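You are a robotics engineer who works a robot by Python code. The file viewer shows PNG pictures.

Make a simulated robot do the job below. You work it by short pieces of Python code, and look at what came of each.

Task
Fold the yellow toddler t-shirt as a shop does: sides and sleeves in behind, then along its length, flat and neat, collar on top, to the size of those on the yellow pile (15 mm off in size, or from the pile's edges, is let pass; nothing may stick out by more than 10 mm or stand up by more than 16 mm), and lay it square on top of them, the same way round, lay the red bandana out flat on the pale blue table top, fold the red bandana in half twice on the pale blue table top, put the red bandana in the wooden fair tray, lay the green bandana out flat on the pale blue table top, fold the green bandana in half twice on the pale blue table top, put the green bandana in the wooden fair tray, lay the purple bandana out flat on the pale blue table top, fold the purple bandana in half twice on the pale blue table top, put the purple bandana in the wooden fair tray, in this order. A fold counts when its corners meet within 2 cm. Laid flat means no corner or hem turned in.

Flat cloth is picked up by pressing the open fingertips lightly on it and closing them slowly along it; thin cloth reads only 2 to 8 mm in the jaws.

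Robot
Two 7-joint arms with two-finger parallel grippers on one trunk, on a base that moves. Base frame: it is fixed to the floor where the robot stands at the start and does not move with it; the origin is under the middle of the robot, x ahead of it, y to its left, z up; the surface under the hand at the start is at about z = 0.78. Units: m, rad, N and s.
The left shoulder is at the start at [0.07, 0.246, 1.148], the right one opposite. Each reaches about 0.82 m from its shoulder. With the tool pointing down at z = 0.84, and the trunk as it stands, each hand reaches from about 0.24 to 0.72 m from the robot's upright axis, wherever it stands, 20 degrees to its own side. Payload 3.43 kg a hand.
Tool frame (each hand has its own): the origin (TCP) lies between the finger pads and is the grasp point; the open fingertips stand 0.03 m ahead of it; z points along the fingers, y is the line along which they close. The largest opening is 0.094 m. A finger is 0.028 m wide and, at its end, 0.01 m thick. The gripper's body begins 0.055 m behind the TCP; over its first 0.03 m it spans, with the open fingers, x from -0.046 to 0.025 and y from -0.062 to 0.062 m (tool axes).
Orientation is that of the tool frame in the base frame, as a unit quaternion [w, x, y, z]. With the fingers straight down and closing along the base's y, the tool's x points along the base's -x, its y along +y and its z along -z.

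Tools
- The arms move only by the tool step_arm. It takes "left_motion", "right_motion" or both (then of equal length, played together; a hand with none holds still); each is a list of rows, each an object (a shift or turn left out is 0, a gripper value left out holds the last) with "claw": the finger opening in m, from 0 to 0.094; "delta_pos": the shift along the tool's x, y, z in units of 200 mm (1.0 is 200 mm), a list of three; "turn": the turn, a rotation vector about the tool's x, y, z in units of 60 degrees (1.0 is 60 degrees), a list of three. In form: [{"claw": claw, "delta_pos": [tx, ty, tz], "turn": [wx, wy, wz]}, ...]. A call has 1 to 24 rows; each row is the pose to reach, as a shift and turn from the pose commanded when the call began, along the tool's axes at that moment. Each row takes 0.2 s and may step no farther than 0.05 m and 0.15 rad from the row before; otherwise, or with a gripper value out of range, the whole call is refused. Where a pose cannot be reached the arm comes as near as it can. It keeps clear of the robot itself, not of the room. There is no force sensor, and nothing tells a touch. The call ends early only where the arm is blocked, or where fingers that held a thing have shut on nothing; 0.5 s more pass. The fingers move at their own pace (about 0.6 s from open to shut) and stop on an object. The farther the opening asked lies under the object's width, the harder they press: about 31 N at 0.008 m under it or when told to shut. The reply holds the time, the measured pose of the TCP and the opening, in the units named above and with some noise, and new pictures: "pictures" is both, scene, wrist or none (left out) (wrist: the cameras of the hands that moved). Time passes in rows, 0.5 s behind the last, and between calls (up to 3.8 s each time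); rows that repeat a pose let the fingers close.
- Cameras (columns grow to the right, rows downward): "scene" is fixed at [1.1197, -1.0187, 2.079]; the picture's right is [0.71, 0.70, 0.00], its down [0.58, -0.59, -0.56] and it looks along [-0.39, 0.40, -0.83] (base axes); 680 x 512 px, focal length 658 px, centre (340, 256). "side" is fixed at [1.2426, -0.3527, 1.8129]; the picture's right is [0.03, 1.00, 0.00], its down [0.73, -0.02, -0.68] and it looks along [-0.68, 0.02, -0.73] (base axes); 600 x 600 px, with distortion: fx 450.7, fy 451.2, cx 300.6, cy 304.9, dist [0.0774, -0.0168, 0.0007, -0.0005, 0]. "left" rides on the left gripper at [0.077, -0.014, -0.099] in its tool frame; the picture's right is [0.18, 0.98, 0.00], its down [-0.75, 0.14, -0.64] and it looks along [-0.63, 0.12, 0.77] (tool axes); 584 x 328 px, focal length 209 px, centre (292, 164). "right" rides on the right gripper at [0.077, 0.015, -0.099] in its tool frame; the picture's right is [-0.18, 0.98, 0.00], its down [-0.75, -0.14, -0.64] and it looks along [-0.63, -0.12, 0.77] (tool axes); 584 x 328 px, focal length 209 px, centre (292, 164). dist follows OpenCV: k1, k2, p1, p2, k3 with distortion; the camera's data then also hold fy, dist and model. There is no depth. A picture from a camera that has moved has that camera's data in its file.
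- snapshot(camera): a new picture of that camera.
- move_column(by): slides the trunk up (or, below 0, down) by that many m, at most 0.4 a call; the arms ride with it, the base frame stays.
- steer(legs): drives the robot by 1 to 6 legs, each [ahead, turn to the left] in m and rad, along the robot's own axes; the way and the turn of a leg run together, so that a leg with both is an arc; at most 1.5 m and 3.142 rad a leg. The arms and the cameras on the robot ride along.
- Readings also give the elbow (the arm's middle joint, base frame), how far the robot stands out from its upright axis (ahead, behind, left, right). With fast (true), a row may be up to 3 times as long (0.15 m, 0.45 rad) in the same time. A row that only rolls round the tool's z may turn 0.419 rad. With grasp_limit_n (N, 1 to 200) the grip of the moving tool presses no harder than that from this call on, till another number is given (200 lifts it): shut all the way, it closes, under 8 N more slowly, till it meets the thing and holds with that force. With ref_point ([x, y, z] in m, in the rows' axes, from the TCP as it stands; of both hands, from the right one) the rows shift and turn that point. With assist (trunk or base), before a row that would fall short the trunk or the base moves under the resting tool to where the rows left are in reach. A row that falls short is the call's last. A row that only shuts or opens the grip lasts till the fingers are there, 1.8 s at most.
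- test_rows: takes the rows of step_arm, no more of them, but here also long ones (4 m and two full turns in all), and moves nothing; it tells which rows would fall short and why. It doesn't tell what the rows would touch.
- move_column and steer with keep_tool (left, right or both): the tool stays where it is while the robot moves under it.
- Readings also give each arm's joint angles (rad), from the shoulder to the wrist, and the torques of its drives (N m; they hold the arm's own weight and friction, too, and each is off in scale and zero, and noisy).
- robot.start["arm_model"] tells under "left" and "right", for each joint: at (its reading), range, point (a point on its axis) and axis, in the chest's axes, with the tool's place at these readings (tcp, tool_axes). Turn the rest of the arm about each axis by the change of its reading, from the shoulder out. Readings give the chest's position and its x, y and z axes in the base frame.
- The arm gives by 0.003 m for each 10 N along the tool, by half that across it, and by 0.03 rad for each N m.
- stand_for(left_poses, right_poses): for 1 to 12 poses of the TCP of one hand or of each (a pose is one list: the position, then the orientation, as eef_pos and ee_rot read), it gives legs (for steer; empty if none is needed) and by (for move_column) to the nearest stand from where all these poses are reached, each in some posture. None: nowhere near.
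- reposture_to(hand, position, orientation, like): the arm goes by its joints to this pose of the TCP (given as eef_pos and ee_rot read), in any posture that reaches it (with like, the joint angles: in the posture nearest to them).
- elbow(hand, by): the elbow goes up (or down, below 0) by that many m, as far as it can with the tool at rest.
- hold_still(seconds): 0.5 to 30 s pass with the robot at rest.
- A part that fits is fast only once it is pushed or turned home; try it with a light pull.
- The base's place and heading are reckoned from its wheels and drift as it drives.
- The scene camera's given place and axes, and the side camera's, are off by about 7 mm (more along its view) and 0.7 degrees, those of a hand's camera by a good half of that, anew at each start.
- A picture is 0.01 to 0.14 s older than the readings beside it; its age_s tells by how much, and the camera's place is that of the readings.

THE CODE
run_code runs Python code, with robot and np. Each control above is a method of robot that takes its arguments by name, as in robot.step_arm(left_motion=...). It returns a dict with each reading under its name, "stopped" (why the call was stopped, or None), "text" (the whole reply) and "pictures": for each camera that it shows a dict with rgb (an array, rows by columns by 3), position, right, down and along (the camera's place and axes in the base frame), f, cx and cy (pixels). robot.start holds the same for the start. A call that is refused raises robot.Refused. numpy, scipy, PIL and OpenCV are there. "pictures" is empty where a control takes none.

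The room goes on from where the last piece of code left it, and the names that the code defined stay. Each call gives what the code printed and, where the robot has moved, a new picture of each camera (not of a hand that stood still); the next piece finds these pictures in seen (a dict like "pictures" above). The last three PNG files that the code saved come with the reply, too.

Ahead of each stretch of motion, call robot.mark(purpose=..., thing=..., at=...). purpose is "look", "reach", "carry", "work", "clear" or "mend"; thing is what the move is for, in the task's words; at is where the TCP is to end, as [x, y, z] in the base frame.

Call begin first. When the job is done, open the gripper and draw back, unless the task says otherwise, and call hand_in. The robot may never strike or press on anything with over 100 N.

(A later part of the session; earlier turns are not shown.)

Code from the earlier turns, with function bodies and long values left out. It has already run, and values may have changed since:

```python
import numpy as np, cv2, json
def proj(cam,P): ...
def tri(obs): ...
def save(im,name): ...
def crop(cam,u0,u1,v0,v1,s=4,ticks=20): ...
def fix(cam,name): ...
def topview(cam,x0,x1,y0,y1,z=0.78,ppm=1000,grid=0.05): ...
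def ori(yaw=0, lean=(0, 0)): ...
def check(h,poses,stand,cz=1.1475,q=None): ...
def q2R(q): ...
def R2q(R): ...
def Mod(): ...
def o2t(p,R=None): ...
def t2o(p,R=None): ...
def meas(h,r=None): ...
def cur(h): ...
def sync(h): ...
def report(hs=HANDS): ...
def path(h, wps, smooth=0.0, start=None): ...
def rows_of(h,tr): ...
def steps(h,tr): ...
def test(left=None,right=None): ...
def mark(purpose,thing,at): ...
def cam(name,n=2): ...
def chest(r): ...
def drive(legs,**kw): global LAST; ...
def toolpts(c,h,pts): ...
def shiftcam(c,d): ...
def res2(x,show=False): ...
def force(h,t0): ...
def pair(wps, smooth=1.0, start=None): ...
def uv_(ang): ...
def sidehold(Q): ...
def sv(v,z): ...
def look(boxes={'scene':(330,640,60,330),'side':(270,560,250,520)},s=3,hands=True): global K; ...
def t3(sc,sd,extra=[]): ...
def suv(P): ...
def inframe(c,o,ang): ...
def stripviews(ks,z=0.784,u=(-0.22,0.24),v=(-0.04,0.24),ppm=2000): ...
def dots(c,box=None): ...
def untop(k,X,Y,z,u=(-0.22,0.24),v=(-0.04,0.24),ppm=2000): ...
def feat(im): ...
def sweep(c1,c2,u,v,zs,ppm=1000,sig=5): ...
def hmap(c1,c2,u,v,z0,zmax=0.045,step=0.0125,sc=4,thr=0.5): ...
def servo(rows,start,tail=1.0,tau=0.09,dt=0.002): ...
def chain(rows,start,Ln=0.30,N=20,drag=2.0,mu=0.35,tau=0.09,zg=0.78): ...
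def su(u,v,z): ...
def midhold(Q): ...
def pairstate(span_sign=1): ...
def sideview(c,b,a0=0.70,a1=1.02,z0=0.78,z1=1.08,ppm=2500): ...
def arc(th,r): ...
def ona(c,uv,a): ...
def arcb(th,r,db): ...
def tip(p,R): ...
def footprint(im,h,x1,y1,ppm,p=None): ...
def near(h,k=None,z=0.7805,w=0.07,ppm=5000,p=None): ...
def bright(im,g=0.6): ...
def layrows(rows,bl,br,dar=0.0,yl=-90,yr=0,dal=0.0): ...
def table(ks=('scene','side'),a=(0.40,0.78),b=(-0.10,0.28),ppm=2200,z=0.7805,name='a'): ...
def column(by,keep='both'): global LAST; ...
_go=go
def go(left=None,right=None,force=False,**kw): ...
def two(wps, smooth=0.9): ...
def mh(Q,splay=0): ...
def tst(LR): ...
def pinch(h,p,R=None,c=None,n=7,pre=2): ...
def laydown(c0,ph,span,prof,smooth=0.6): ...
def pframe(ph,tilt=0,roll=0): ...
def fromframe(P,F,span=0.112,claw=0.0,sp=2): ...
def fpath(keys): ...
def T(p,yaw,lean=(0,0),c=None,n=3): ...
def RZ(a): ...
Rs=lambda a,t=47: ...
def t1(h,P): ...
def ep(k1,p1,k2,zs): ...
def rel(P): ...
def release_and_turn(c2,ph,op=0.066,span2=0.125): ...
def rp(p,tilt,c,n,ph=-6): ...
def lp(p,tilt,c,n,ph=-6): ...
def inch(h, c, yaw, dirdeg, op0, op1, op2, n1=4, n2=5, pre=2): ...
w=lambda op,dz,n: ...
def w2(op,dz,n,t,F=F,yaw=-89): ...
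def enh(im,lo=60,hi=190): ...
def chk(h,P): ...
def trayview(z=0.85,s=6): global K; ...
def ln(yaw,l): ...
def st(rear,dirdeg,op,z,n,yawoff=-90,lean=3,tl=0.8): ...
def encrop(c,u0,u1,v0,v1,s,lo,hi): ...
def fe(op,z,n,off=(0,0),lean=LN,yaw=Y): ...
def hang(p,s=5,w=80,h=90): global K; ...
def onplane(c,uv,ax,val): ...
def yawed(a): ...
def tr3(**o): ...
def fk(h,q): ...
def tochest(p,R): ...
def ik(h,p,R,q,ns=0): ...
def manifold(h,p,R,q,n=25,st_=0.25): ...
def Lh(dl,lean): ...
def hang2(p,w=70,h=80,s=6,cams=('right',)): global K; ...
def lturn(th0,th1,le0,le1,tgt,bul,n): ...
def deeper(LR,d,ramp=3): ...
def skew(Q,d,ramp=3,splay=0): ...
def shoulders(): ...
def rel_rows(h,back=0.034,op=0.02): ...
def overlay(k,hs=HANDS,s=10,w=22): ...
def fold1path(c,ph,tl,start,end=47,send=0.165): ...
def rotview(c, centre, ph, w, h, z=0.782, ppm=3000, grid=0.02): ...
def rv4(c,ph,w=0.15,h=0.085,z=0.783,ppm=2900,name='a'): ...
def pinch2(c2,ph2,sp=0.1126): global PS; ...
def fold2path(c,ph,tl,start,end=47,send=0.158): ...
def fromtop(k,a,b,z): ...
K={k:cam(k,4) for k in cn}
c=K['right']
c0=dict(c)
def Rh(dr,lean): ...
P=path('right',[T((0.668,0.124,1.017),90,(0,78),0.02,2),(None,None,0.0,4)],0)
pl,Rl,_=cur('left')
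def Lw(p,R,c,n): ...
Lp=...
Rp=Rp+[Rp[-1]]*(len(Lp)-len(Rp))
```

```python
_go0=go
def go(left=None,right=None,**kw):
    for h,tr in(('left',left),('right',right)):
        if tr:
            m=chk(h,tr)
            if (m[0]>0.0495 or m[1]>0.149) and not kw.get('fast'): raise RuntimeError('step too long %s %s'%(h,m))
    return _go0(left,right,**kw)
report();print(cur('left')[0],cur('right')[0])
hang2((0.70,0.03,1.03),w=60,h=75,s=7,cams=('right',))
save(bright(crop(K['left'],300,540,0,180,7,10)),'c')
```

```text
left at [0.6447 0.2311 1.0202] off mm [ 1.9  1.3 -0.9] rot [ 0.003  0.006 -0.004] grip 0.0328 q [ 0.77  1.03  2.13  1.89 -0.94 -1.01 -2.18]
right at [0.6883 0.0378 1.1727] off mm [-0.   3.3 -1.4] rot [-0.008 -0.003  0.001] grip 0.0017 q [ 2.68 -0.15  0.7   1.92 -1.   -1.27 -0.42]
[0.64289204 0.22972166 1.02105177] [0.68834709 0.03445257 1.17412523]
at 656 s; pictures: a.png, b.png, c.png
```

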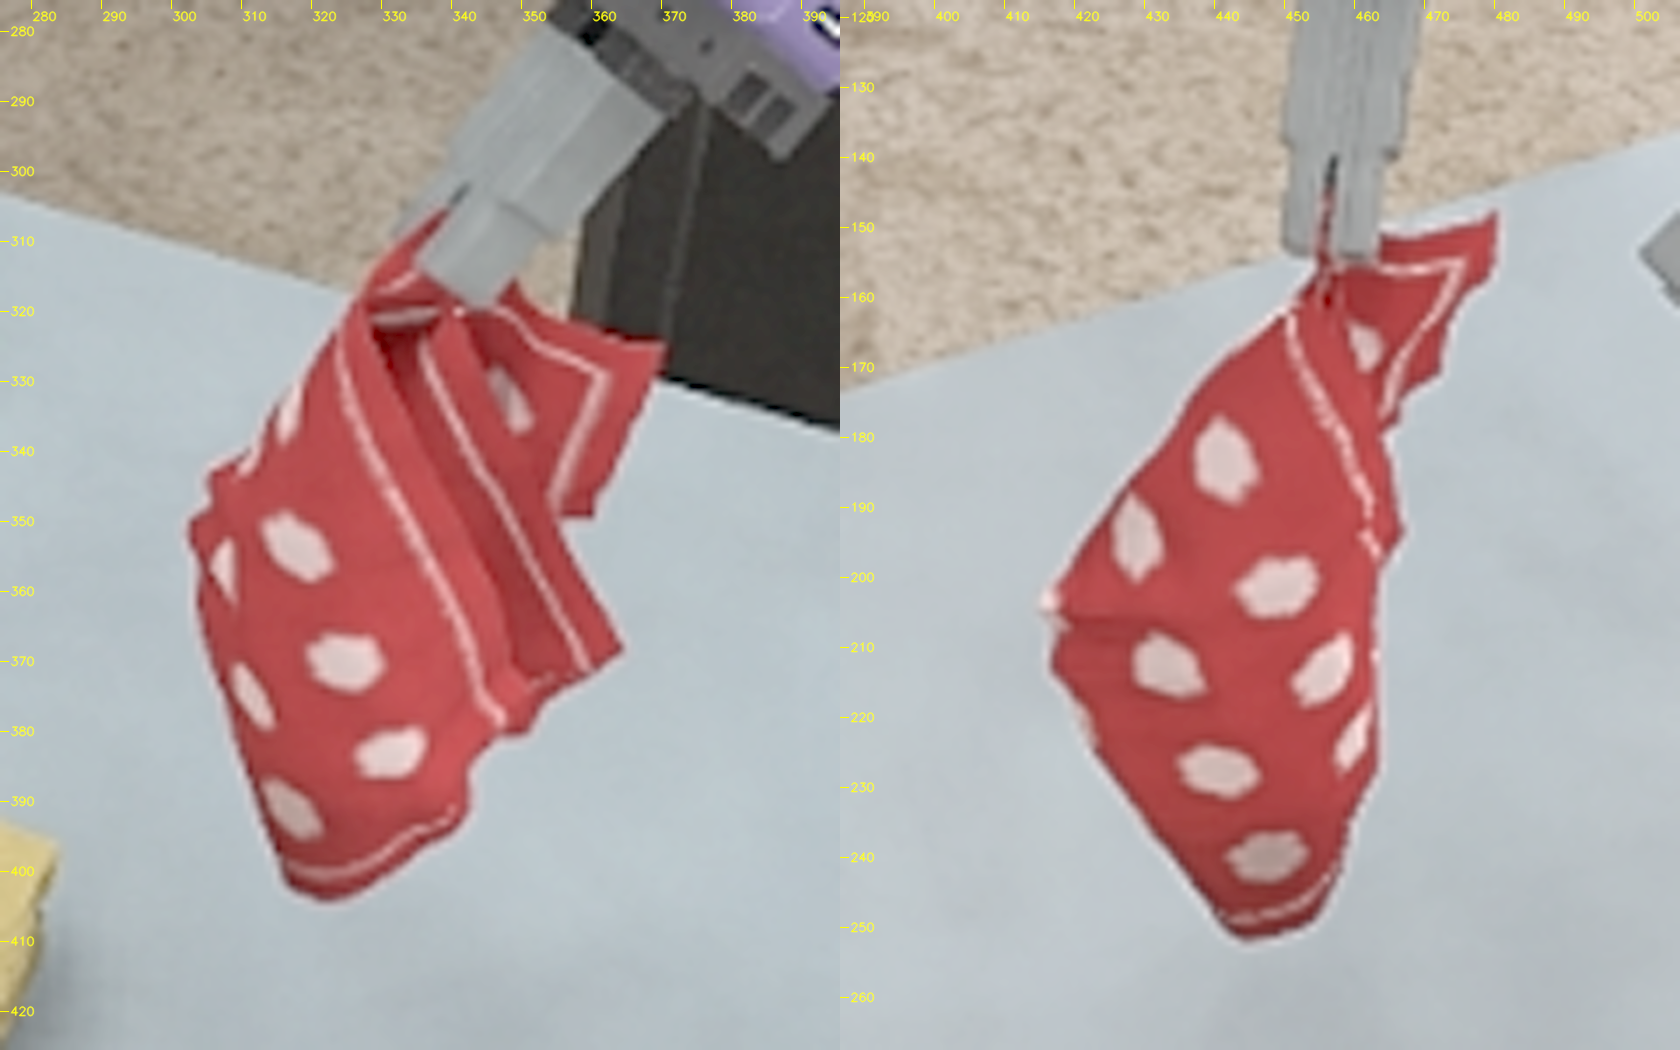

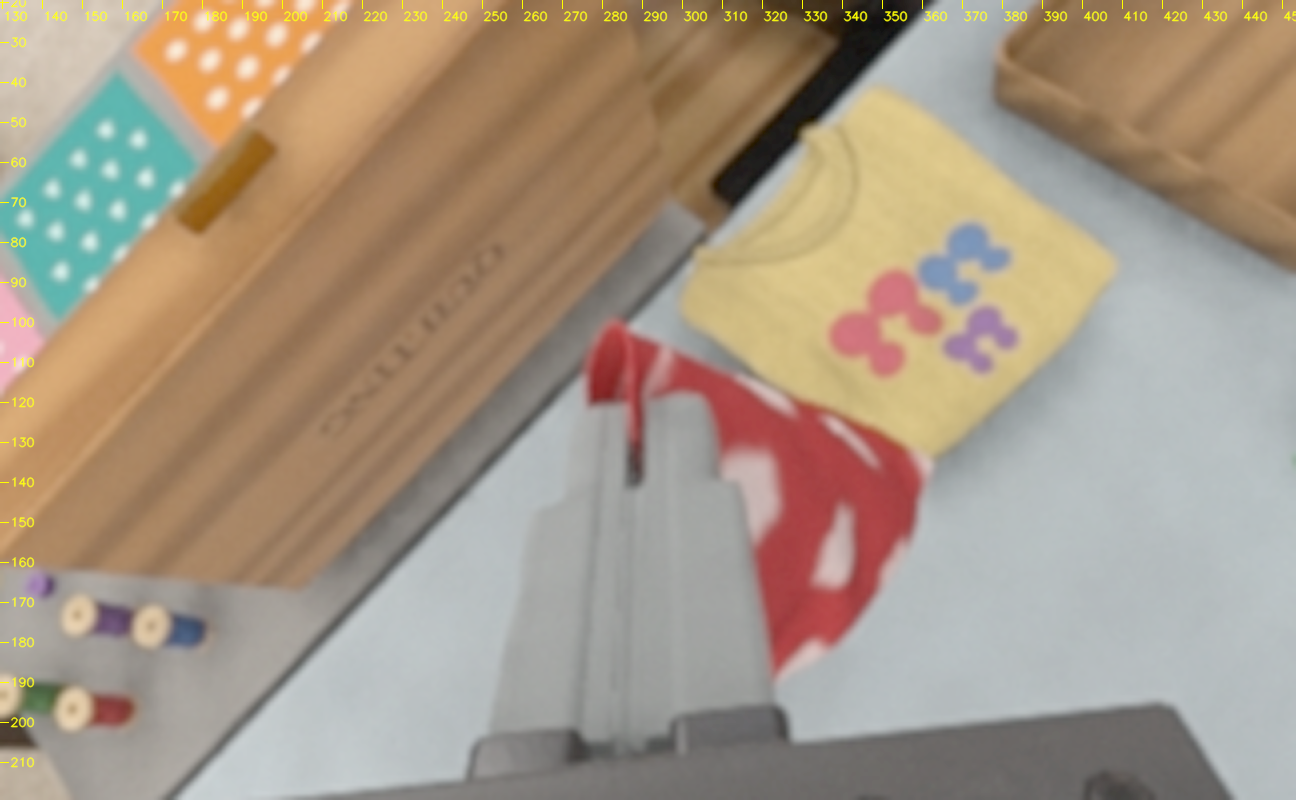

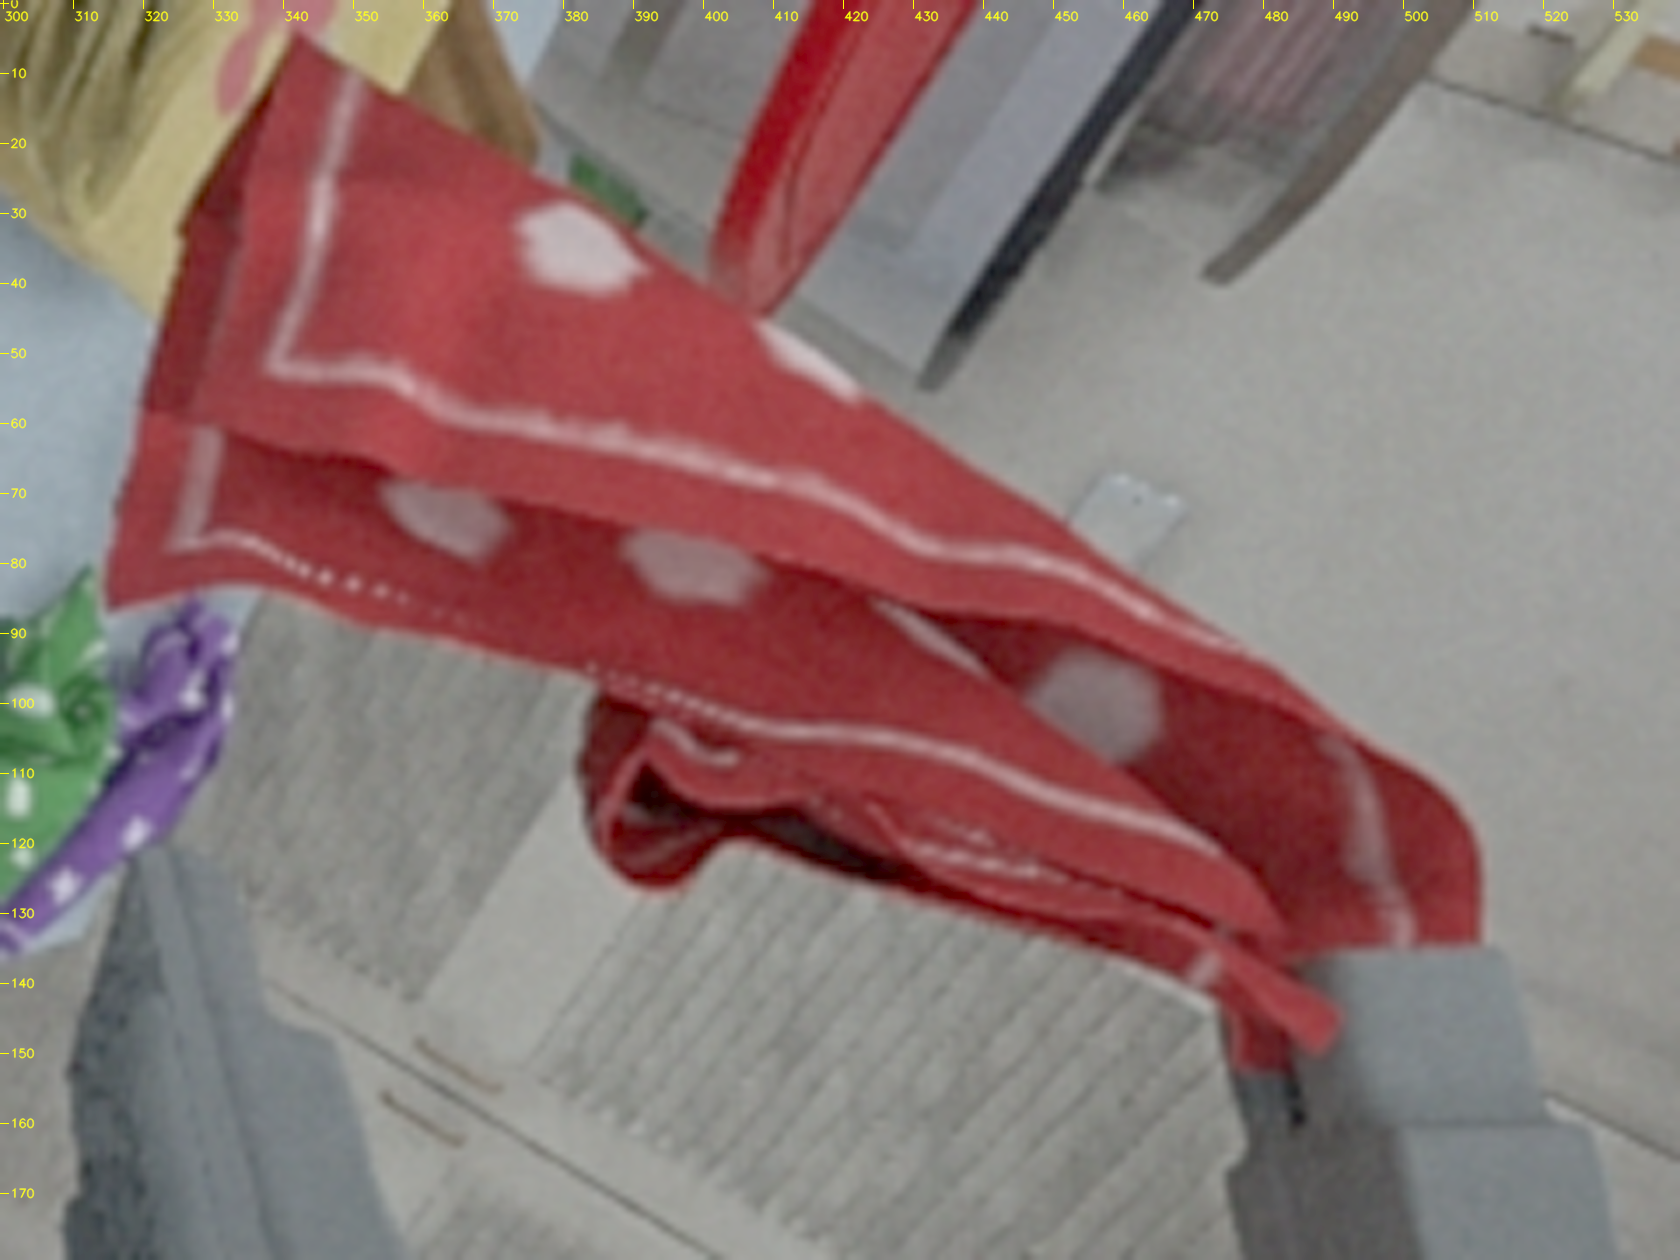

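```python
c2=tr3(side=(370,324.5),scene=(480.3,148),left=(489,149))
e1=tr3(side=(361,329),scene=(475,155))
ea=tr3(side=(347.5,316),scene=(460,150))
eb=tr3(side=(360,349),scene=(471.5,170))
eb2=tr3(side=(354,348),scene=(464,176))
print(meas('right')[0]+0.03*meas('right')[1][:,2],np.round(meas('right')[1],2))
print(np.round(cur('left')[1],2))
tr3(side=(364,368),scene=(466.5,193))
```

```text
[0.6972 0.0888 1.1394] [(-0.8, 0.5), (0.6, -0.6), (-1.0, 0.7)] {'right': (248.1, 207.8)}
[0.7024 0.0753 1.1278] [(0.1, -0.2), (0.0, 0.2)] {'left': (475.3, 136.3), 'right': (261.8, 191.7)}
[0.6939 0.0439 1.1452] [(0.2, -0.5), (0.1, 0.5)] {'left': (477.1, 147.4), 'right': (288.6, 168.7)}
[0.7005 0.0803 1.072 ] [(0.9, -2.7), (0.7, 2.8)] {'left': (419.8, 110.4), 'right': (280.1, 199.0)}
[0.6965 0.0666 1.0594] [(0.5, -1.4), (0.4, 1.4)] {'left': (405.7, 107.9), 'right': (294.2, 193.4)}
[0.70843148 0.02540558 1.15419521] [[ 0.43 -0.6   0.67]
 [-0.46 -0.79 -0.41]
 [ 0.78 -0.13 -0.62]]
[[ 0.96  0.23  0.17]
 [ 0.27 -0.52 -0.81]
 [-0.1   0.82 -0.56]]
[0.6837 0.0926 0.9814] [(0.2, -0.7), (0.2, 0.7)] {'left': (334.2, 85.4), 'right': (301.1, 214.6)}
at 656 s; pictures: none, as the robot has not moved
```

```python
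for dl in(-85,-75,-65,-55):
  for le in (70,82):
    R=Lh(dl,le);tg=np.array([0.699,0.069,1.127])
    Lp=path('left',[Lw(tg-0.075*R[:,2],R,0.03,12),Lw(tg,R,0.026,5)],0.5)
    print(dl,le,chk('left',Lp),t1('left',Lp)[:260])
```

```text
-85 70 [0.015 0.147] left hand would fall short: row 8, 9, 10, 11, 12, 13, 14, 15, 16, 17 (row 8: joint 3, 7 at its end (1 is at the shoulder); short by 0.006 m and 0.087 rad; another posture of the arm reaches the last pose; with assist the robot looks for a place from which the 
-85 82 [0.015 0.148] left hand would fall short: row 7, 8, 9, 10, 11, 12, 13, 14, 15, 16, 17 (row 7: joint 3, 7 at its end (1 is at the shoulder); short by 0.008 m and 0.122 rad; another posture of the arm reaches the last pose; with assist the robot looks for a place from which t
-75 70 [0.015 0.14 ] left hand would fall short: row 9, 10, 11, 12, 13, 14, 15, 16, 17 (row 9: joint 3, 7 at its end (1 is at the shoulder); short by 0.005 m and 0.07 rad; another posture of the arm reaches the last pose; with assist the robot looks for a place from which the rows
-75 82 [0.015 0.143] left hand would fall short: row 8, 9, 10, 11, 12, 13, 14, 15, 16, 17 (row 8: joint 3, 7 at its end (1 is at the shoulder); short by 0.01 m and 0.157 rad; another posture of the arm reaches the last pose; with assist the robot looks for a place from which the r
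-65 70 [0.015 0.134] left hand would fall short: row 11, 12, 13, 14, 15, 16, 17 (row 11: joint 3, 7 at its end (1 is at the shoulder); short by 0.01 m and 0.105 rad; another posture of the arm reaches the last pose; with assist the robot looks for a place from which the rows are i
-65 82 [0.015 0.139] left hand would fall short: row 9, 10, 11, 12, 13, 14, 15, 16, 17 (row 9: joint 3, 7 at its end (1 is at the shoulder); short by 0.008 m and 0.122 rad; another posture of the arm reaches the last pose; with assist the robot looks for a place from which the row
-55 70 [0.015 0.129] every row is in reach
-55 82 [0.015 0.136] every row is in reach
at 656 s; pictures: scene, side
```

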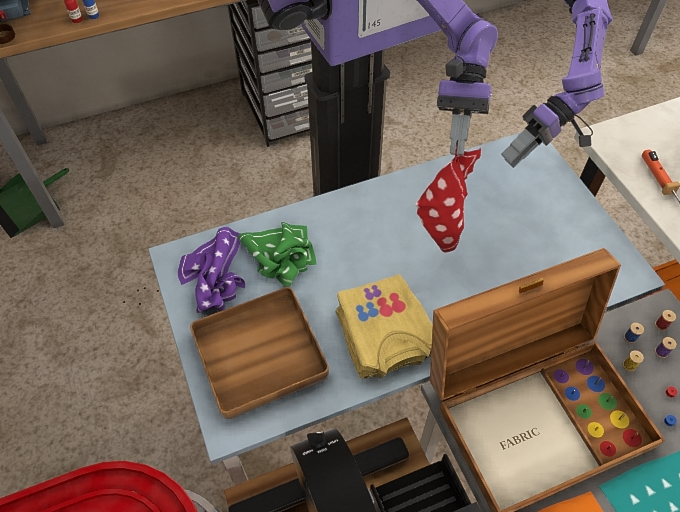

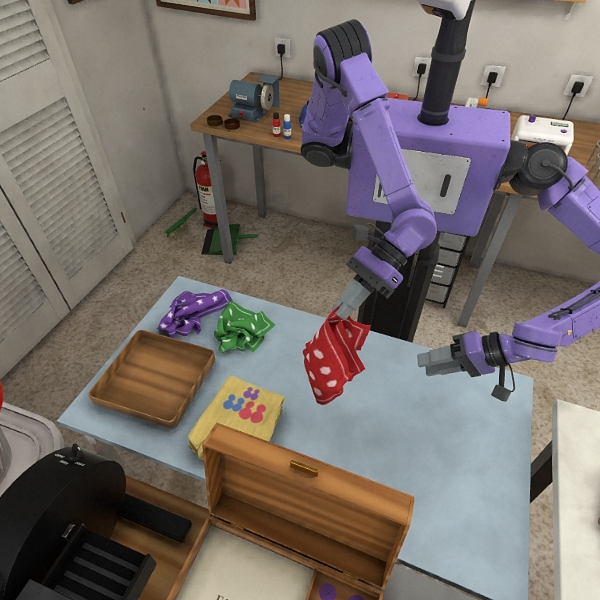

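```python
pr,Rr0,_=cur('right');tr_=pr+0.03*Rr0[:,2]
ss=(1-np.cos(np.linspace(0,np.pi,15)[1:]))/2
Rp=[(tip(tr_+np.array([0.02,0,0])*s,RZ(30*s)@Rr0),RZ(30*s)@Rr0,0.0) for s in ss]
cc=np.array([0.728,0.025,0])+RZ(30)@(c2-np.array([0.708,0.025,0]));print(cc)
Rg=Lh(-55,82)
Lp=path('left',[Lw(cc+[0,0,-0.01]-0.045*Rg[:,2],Rg,0.03,14)],0.5)
mark('mend','red bandana',Lp[-1][0]);go(Lp,Rp)
robot.hold_still(seconds=0.6)
hang2((0.69,0.07,1.11),w=50,h=55,s=8,cams=('left',))
```

```text
[0.68669526 0.07485858 1.1394352 ]
left at [0.6453 0.1363 1.1386] off mm [ 1.2  0.6 -1.3] rot [ 0.006  0.001 -0.006] grip 0.0299 q [ 0.86  1.    2.    2.23 -2.29 -0.27 -2.69]
right at [0.7049 0.0259 1.1721] off mm [-0.1  3.1 -2. ] rot [-0.006 -0.002 -0.   ] grip 0.0017 q [ 2.68  0.17  0.64  2.15 -1.66 -0.93 -0.66]
at 660 s; pictures: scene, right, left, side, a.png, b.png
```

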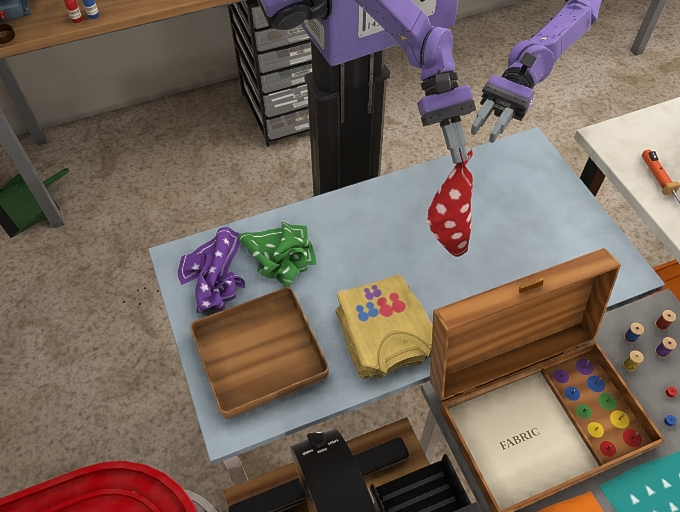

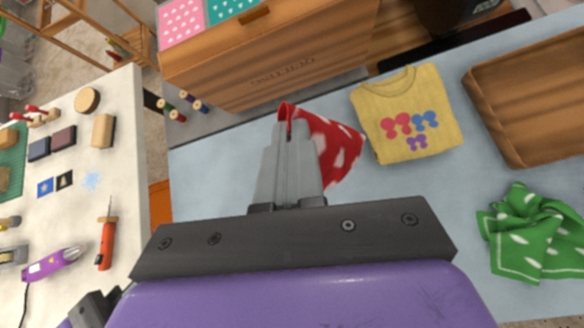

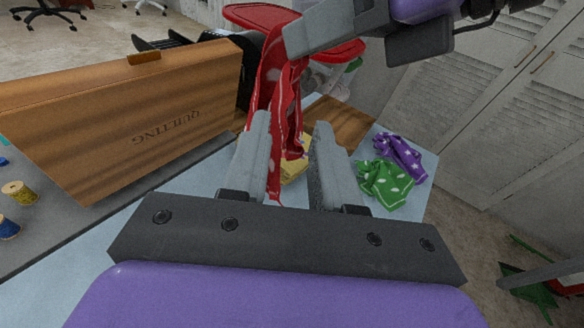

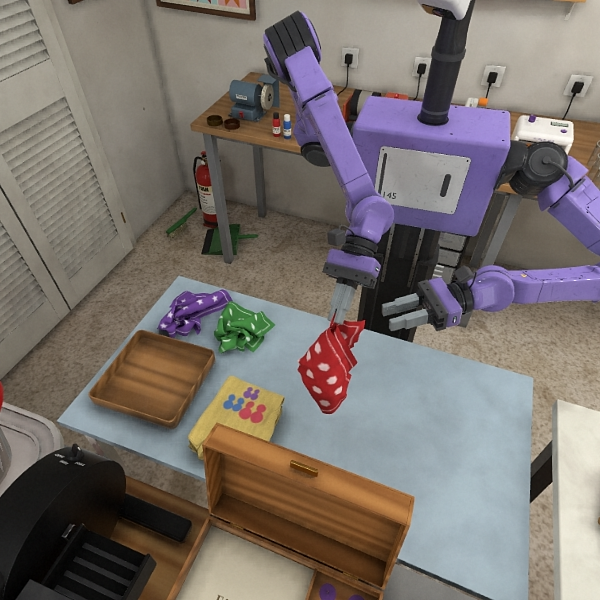

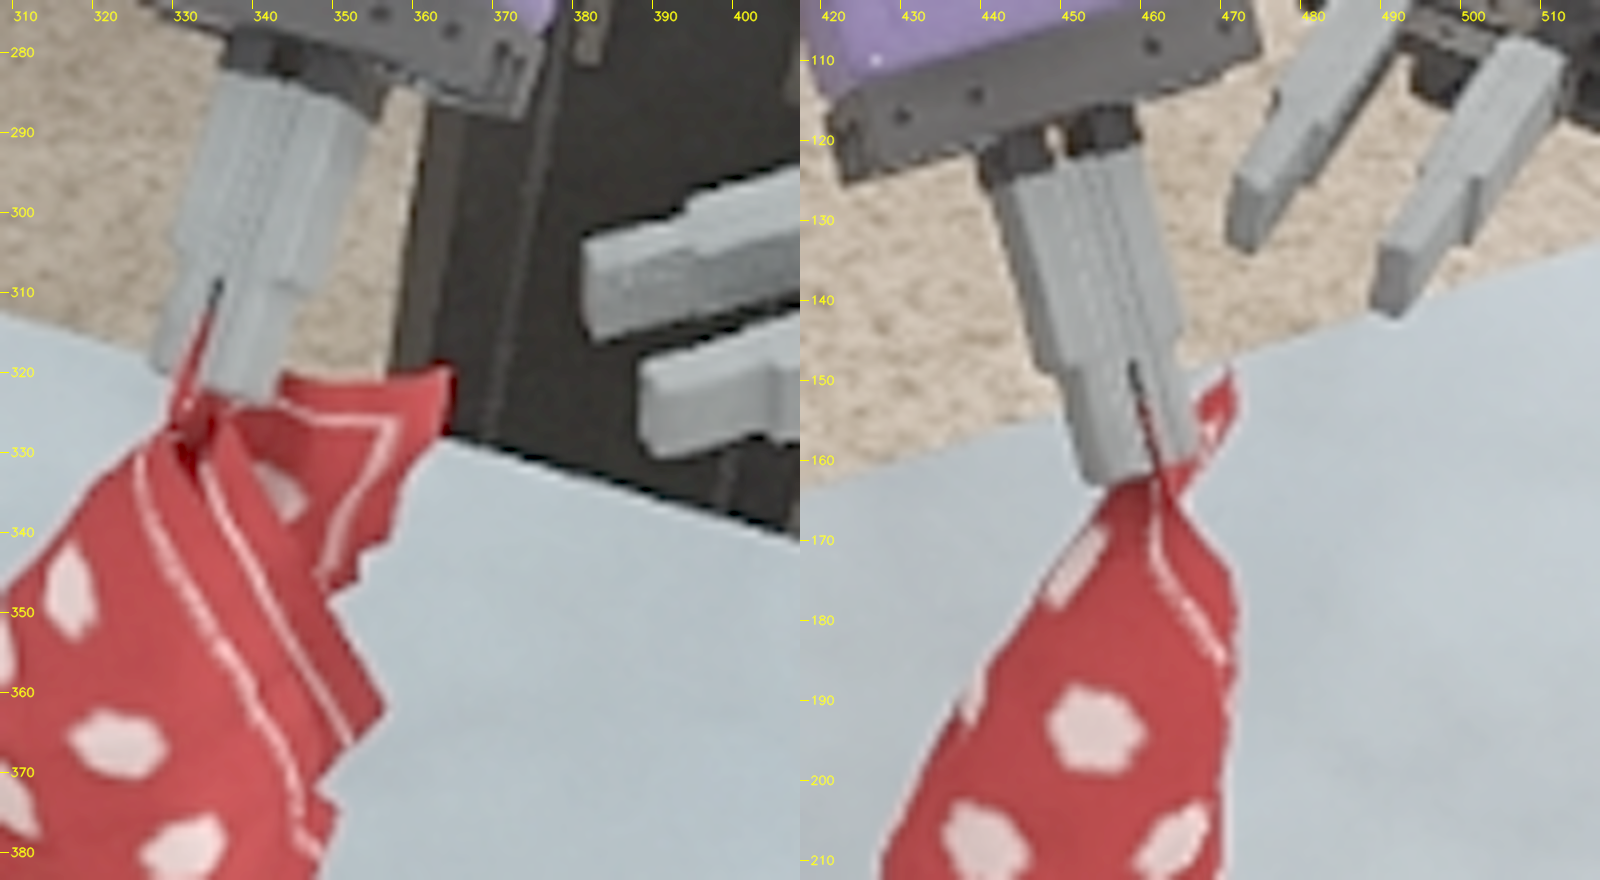

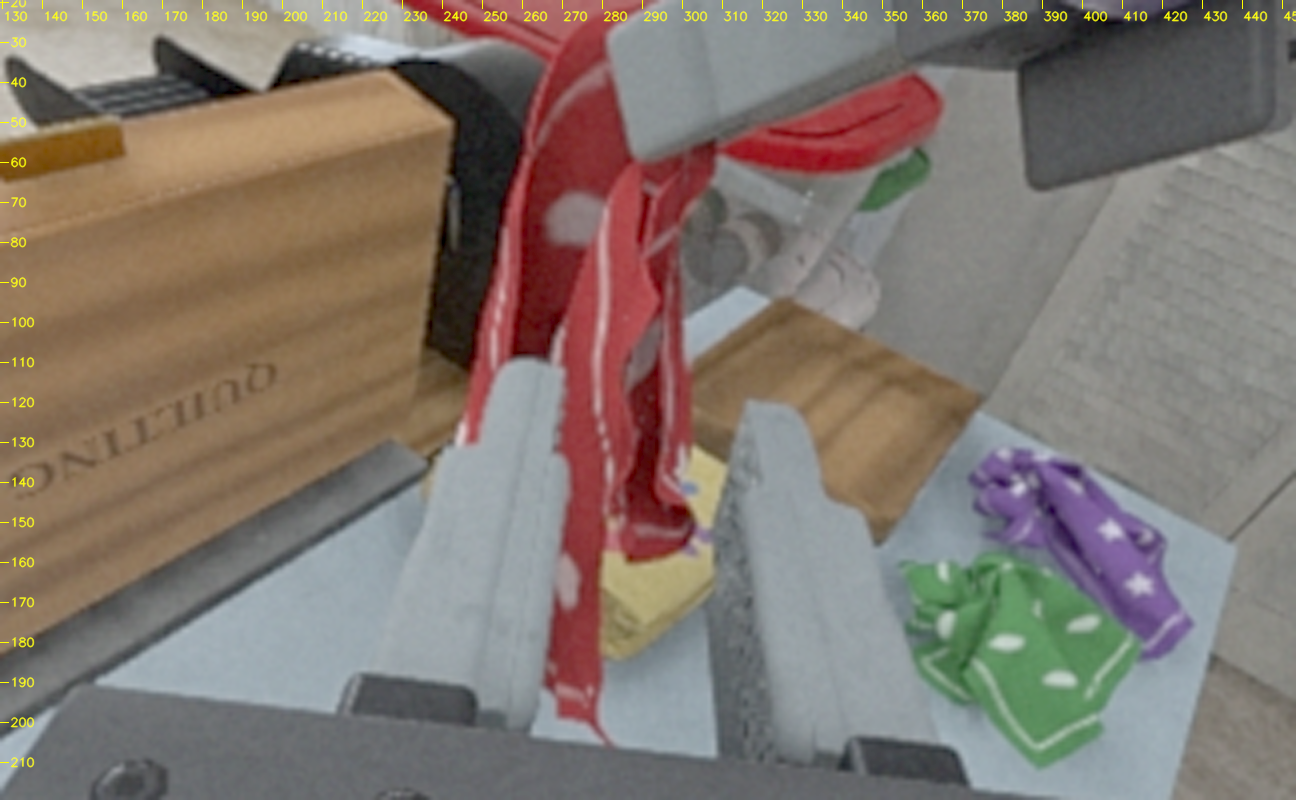

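```python
c2=tr3(side=(364.7,319.5),scene=(471.5,149))
w2=tr3(side=(357.5,326.5),scene=(469,156))
pl,Rl,_=meas('left')+(0,);tl=pl+0.03*Rl[:,2]
print('corner in left tool rel tip',Rl.T@(c2-tl),Rl.T@(w2-tl))
pr,Rr=meas('right')
box=lambda p,R:[p+R@np.array([x,y,z]) for x in np.linspace(-0.046,0.025,4) for y in np.linspace(-0.062,0.062,7) for z in(-0.055,-0.07,-0.085)]+[p+R@np.array([0.077+x,y,-0.099]) for x in(-0.012,0.012) for y in (-0.045,0,0.045)]+[p+R@np.array([x,y,z]) for x in(-0.014,0.014) for y in(-0.022,0,0.022) for z in(0.03,0.0,-0.03)]
for adv in(0.05,0.06,0.067):
    A=np.array(box(pl+adv*Rl[:,2],Rl));B=np.array(box(pr,Rr));D=np.linalg.norm(A[:,None]-B[None],axis=2);print(adv,D.min(),np.unravel_index(D.argmin(),D.shape))
```

```text
[0.6842 0.0759 1.1318] [(-0.6, 1.5), (-0.3, -1.6)] {'left': (293.6, 102.9), 'right': (250.9, 211.8)}
[0.6955 0.0664 1.1228] [(-0.1, 0.2), (-0.0, -0.2)] {'left': (287.8, 102.3), 'right': (263.0, 195.7)}
corner in left tool rel tip [0.00362979 0.00241476 0.0420323 ] [-0.00324195 -0.00149486  0.05742094]
0.05 0.030516719902428355 (107, 0)
0.06 0.02634506368539964 (99, 90)
0.067 0.020399233845514512 (99, 90)
at 660 s; pictures: none, as the robot has not moved
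```

```python
p,R,_=cur('left')
Lp=path('left',[(p+0.063*R[:,2]-0.008*R[:,0]+0.001*R[:,1],R,0.022,6),(None,None,0.0,4)],0)
mark('mend','red bandana',Lp[-1][0]);go(Lp)
hang2((0.69,0.07,1.11),w=50,h=55,s=8,cams=('left',))
```

```text
left at [0.6796 0.0853 1.1209] off mm [ 1.2  0.4 -2.3] rot [ 0.005  0.002 -0.004] grip 0.0017 q [ 0.86  0.76  1.99  2.05 -2.37 -0.34 -2.66]
at 663 s; pictures: scene, left, side, a.png, b.png
```

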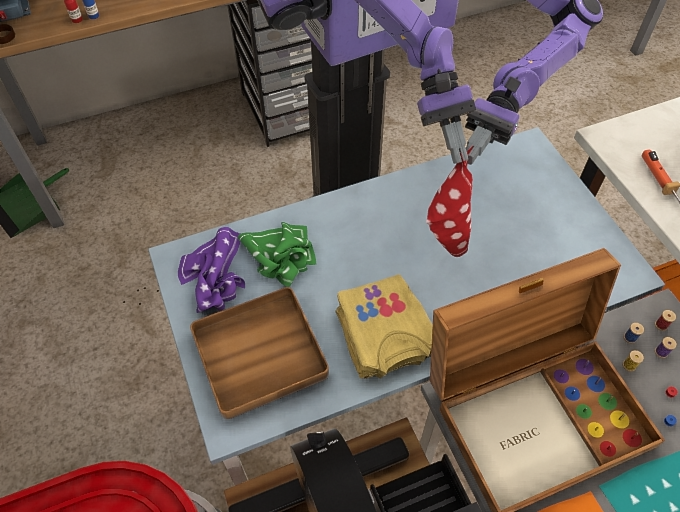

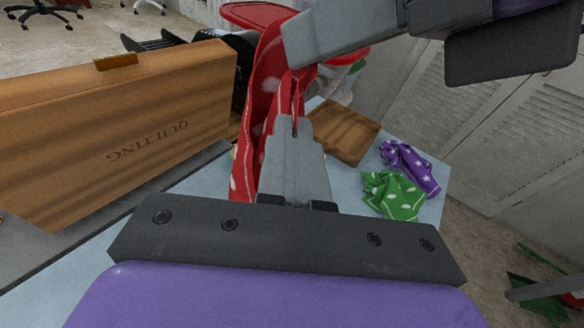

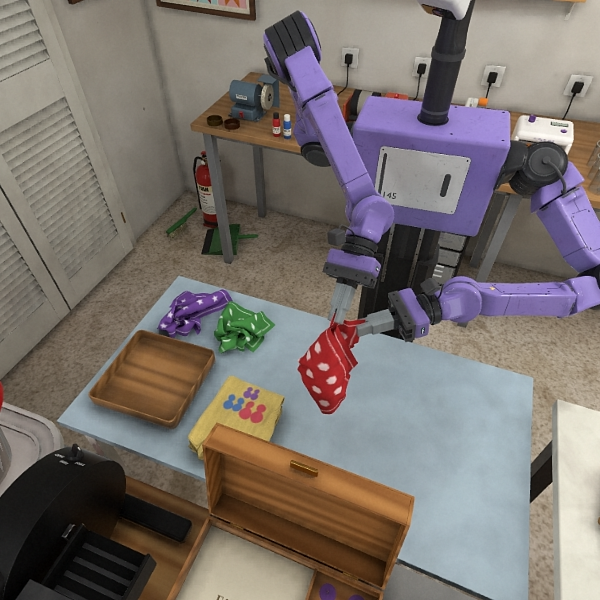

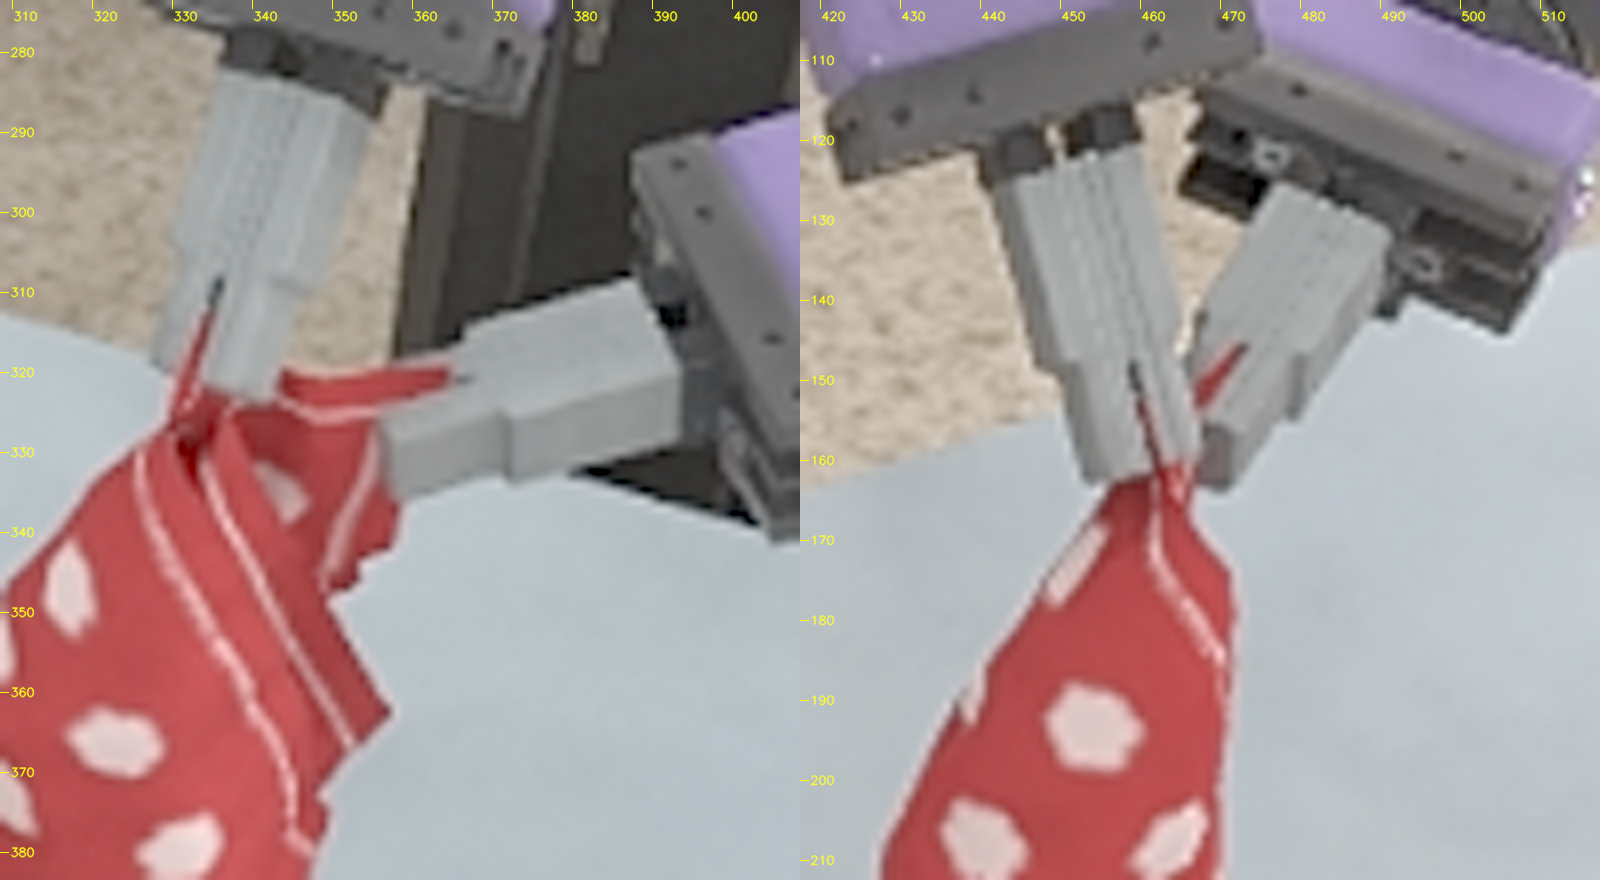

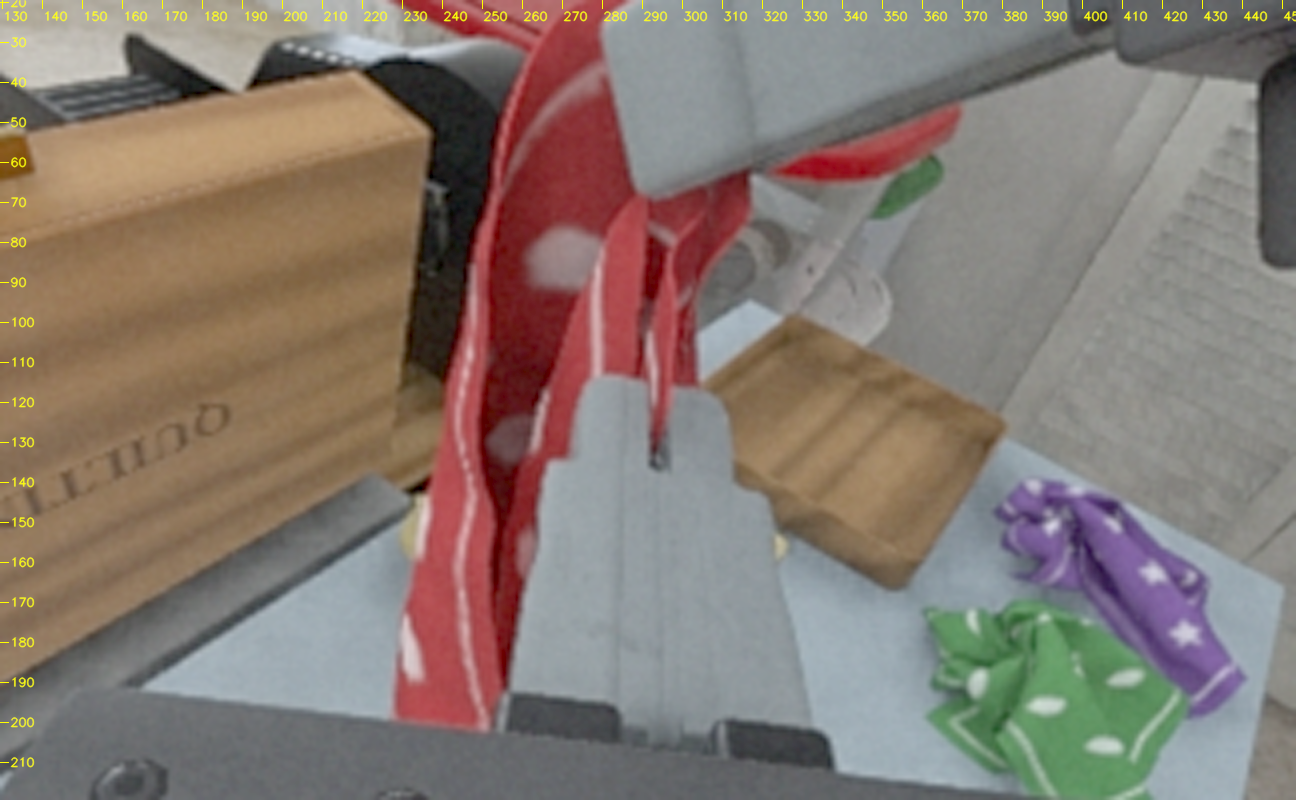

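```python
p,R,_=cur('left')
Lp=path('left',[(p+np.array([-0.008,0.036,-0.018]),R,0.0,6)],0)
mark('mend','red bandana',Lp[-1][0]);go(Lp);report(['right'])
hang2((0.69,0.07,1.11),w=50,h=55,s=8,cams=('left',))
```

```text
left at [0.6731 0.113  1.1093] off mm [ 2.7 -8.   4.1] rot [-0.01  -0.009 -0.016] grip 0.0017 q [ 0.88  0.87  1.93  2.08 -2.36 -0.2  -2.72]
resynced left t: 664.9
left_eef_pos: [0.6623, -0.1602, 1.1093]
left_ee_rot: [0.419, 0.579, -0.477, 0.511]
left_grip_width: 0.0017
left_joint angles: [0.878, 0.871, 1.929, 2.075, -2.361, -0.202, -2.719]
left_joint t
right at [0.6999 0.0332 1.169 ] off mm [-5.  10.4 -5.1] rot [0.018 0.014 0.016] grip 0.002 q [ 2.67  0.18  0.65  2.15 -1.66 -0.91 -0.66]
at 667 s; pictures: scene, right, left, side, a.png, b.png
```

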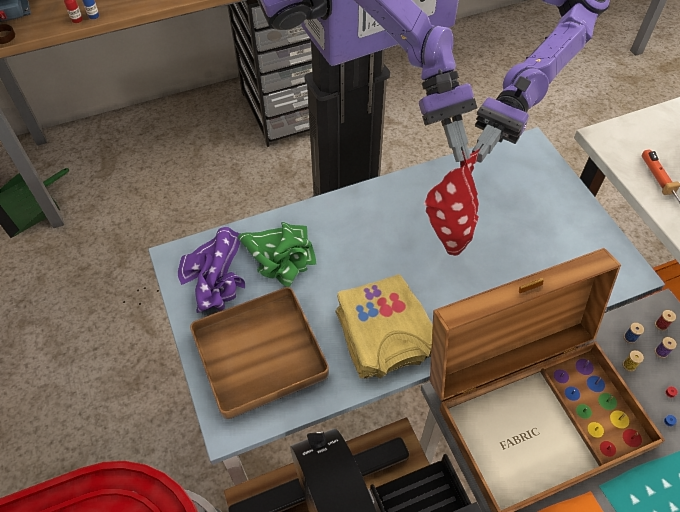

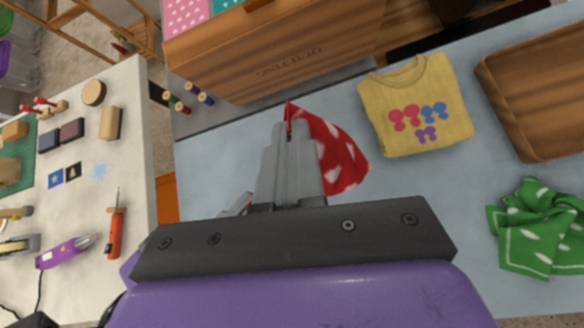

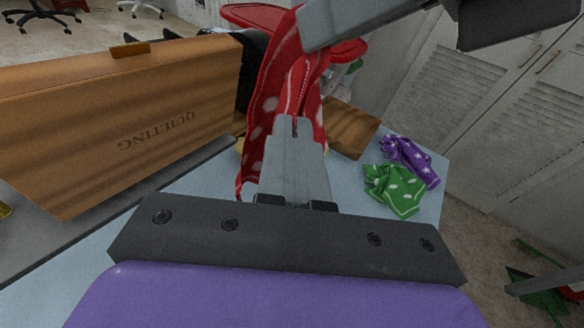

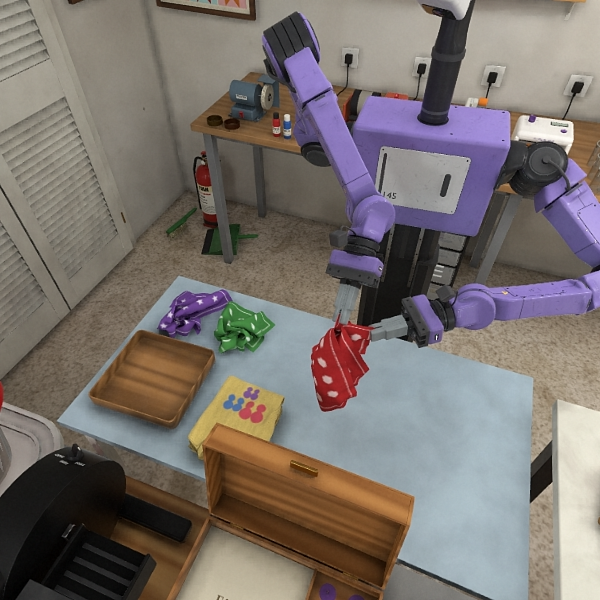

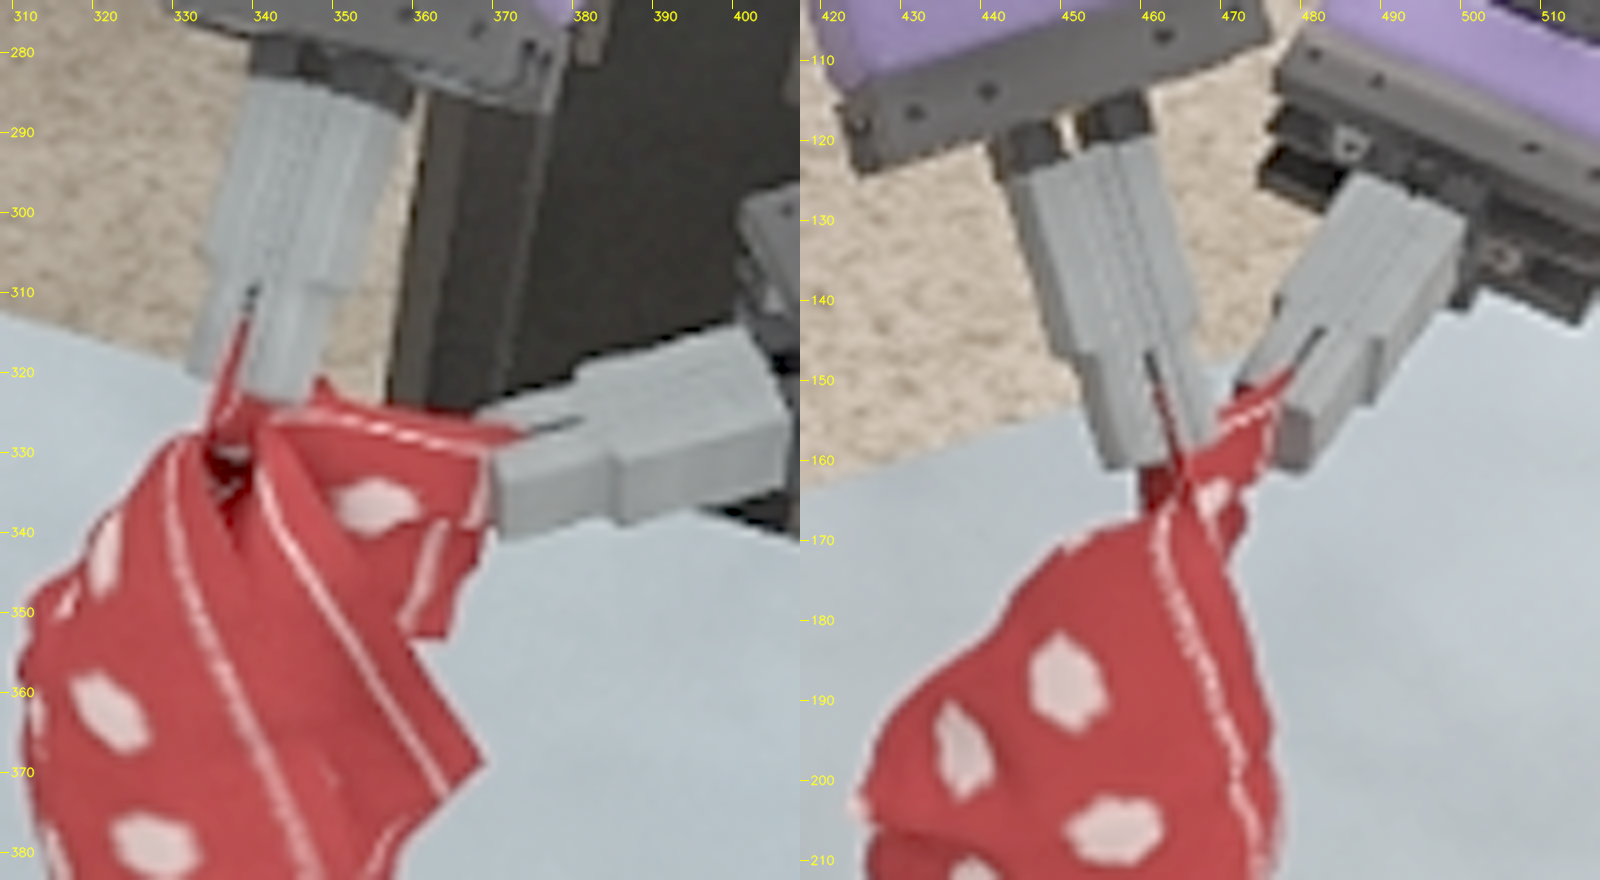

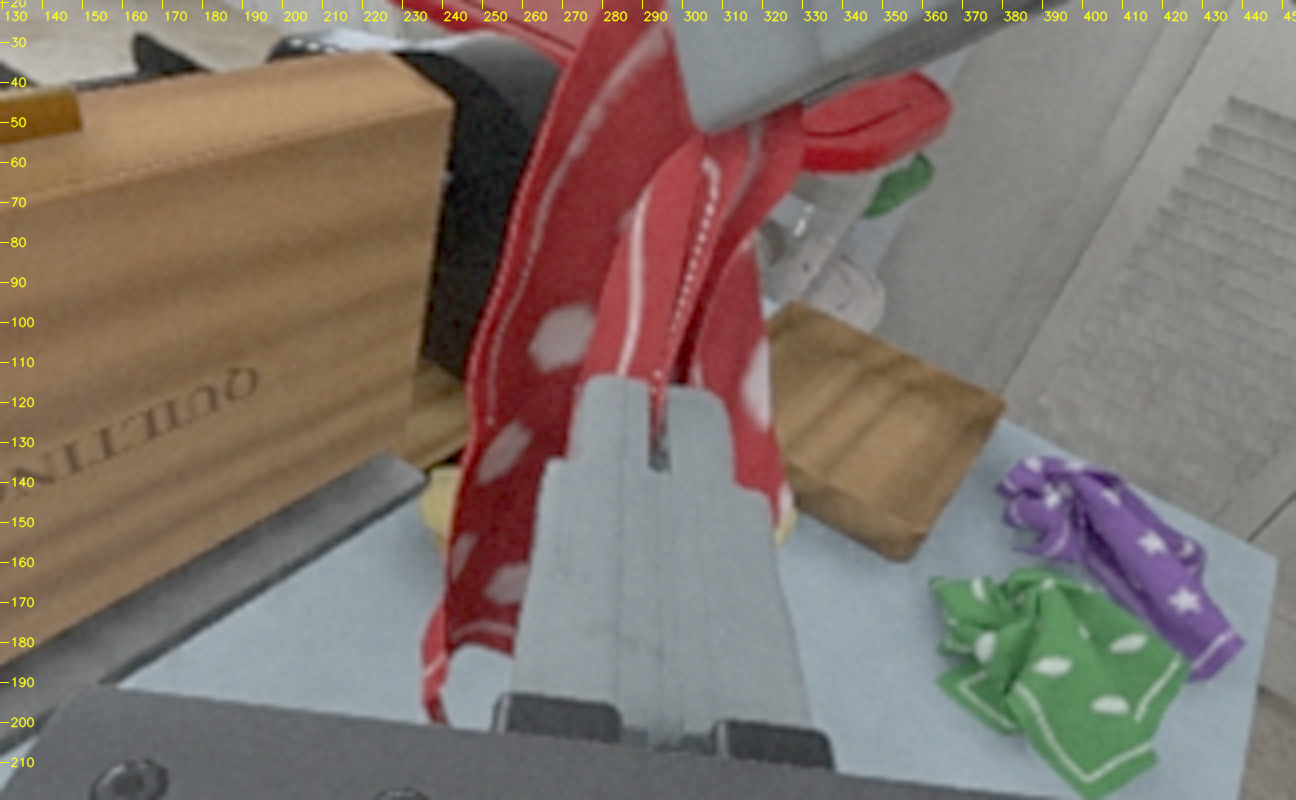

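```python
Rp=path('right',[(None,None,0.0,5)],0)
_go(None,Rp,grasp_limit_n=2)
report()
hang2((0.69,0.07,1.11),w=50,h=55,s=8,cams=('left',))
```

```text
right at [0.7047 0.026  1.1724] off mm [-0.2  3.2 -1.7] rot [-0.006 -0.    -0.   ] grip 0.002 q [ 2.68  0.17  0.64  2.15 -1.65 -0.93 -0.66]
left at [0.6717 0.1224 1.1035] off mm [-1.4  9.4 -5.8] rot [0.014 0.011 0.012] grip 0.0017 q [ 0.87  0.9   1.93  2.09 -2.36 -0.2  -2.72]
right at [0.7047 0.026  1.1724] off mm [-0.2  3.2 -1.7] rot [-0.006 -0.    -0.   ] grip 0.002 q [ 2.68  0.17  0.64  2.15 -1.65 -0.93 -0.66]
at 670 s; pictures: scene, right, left, side, a.png, b.png
```

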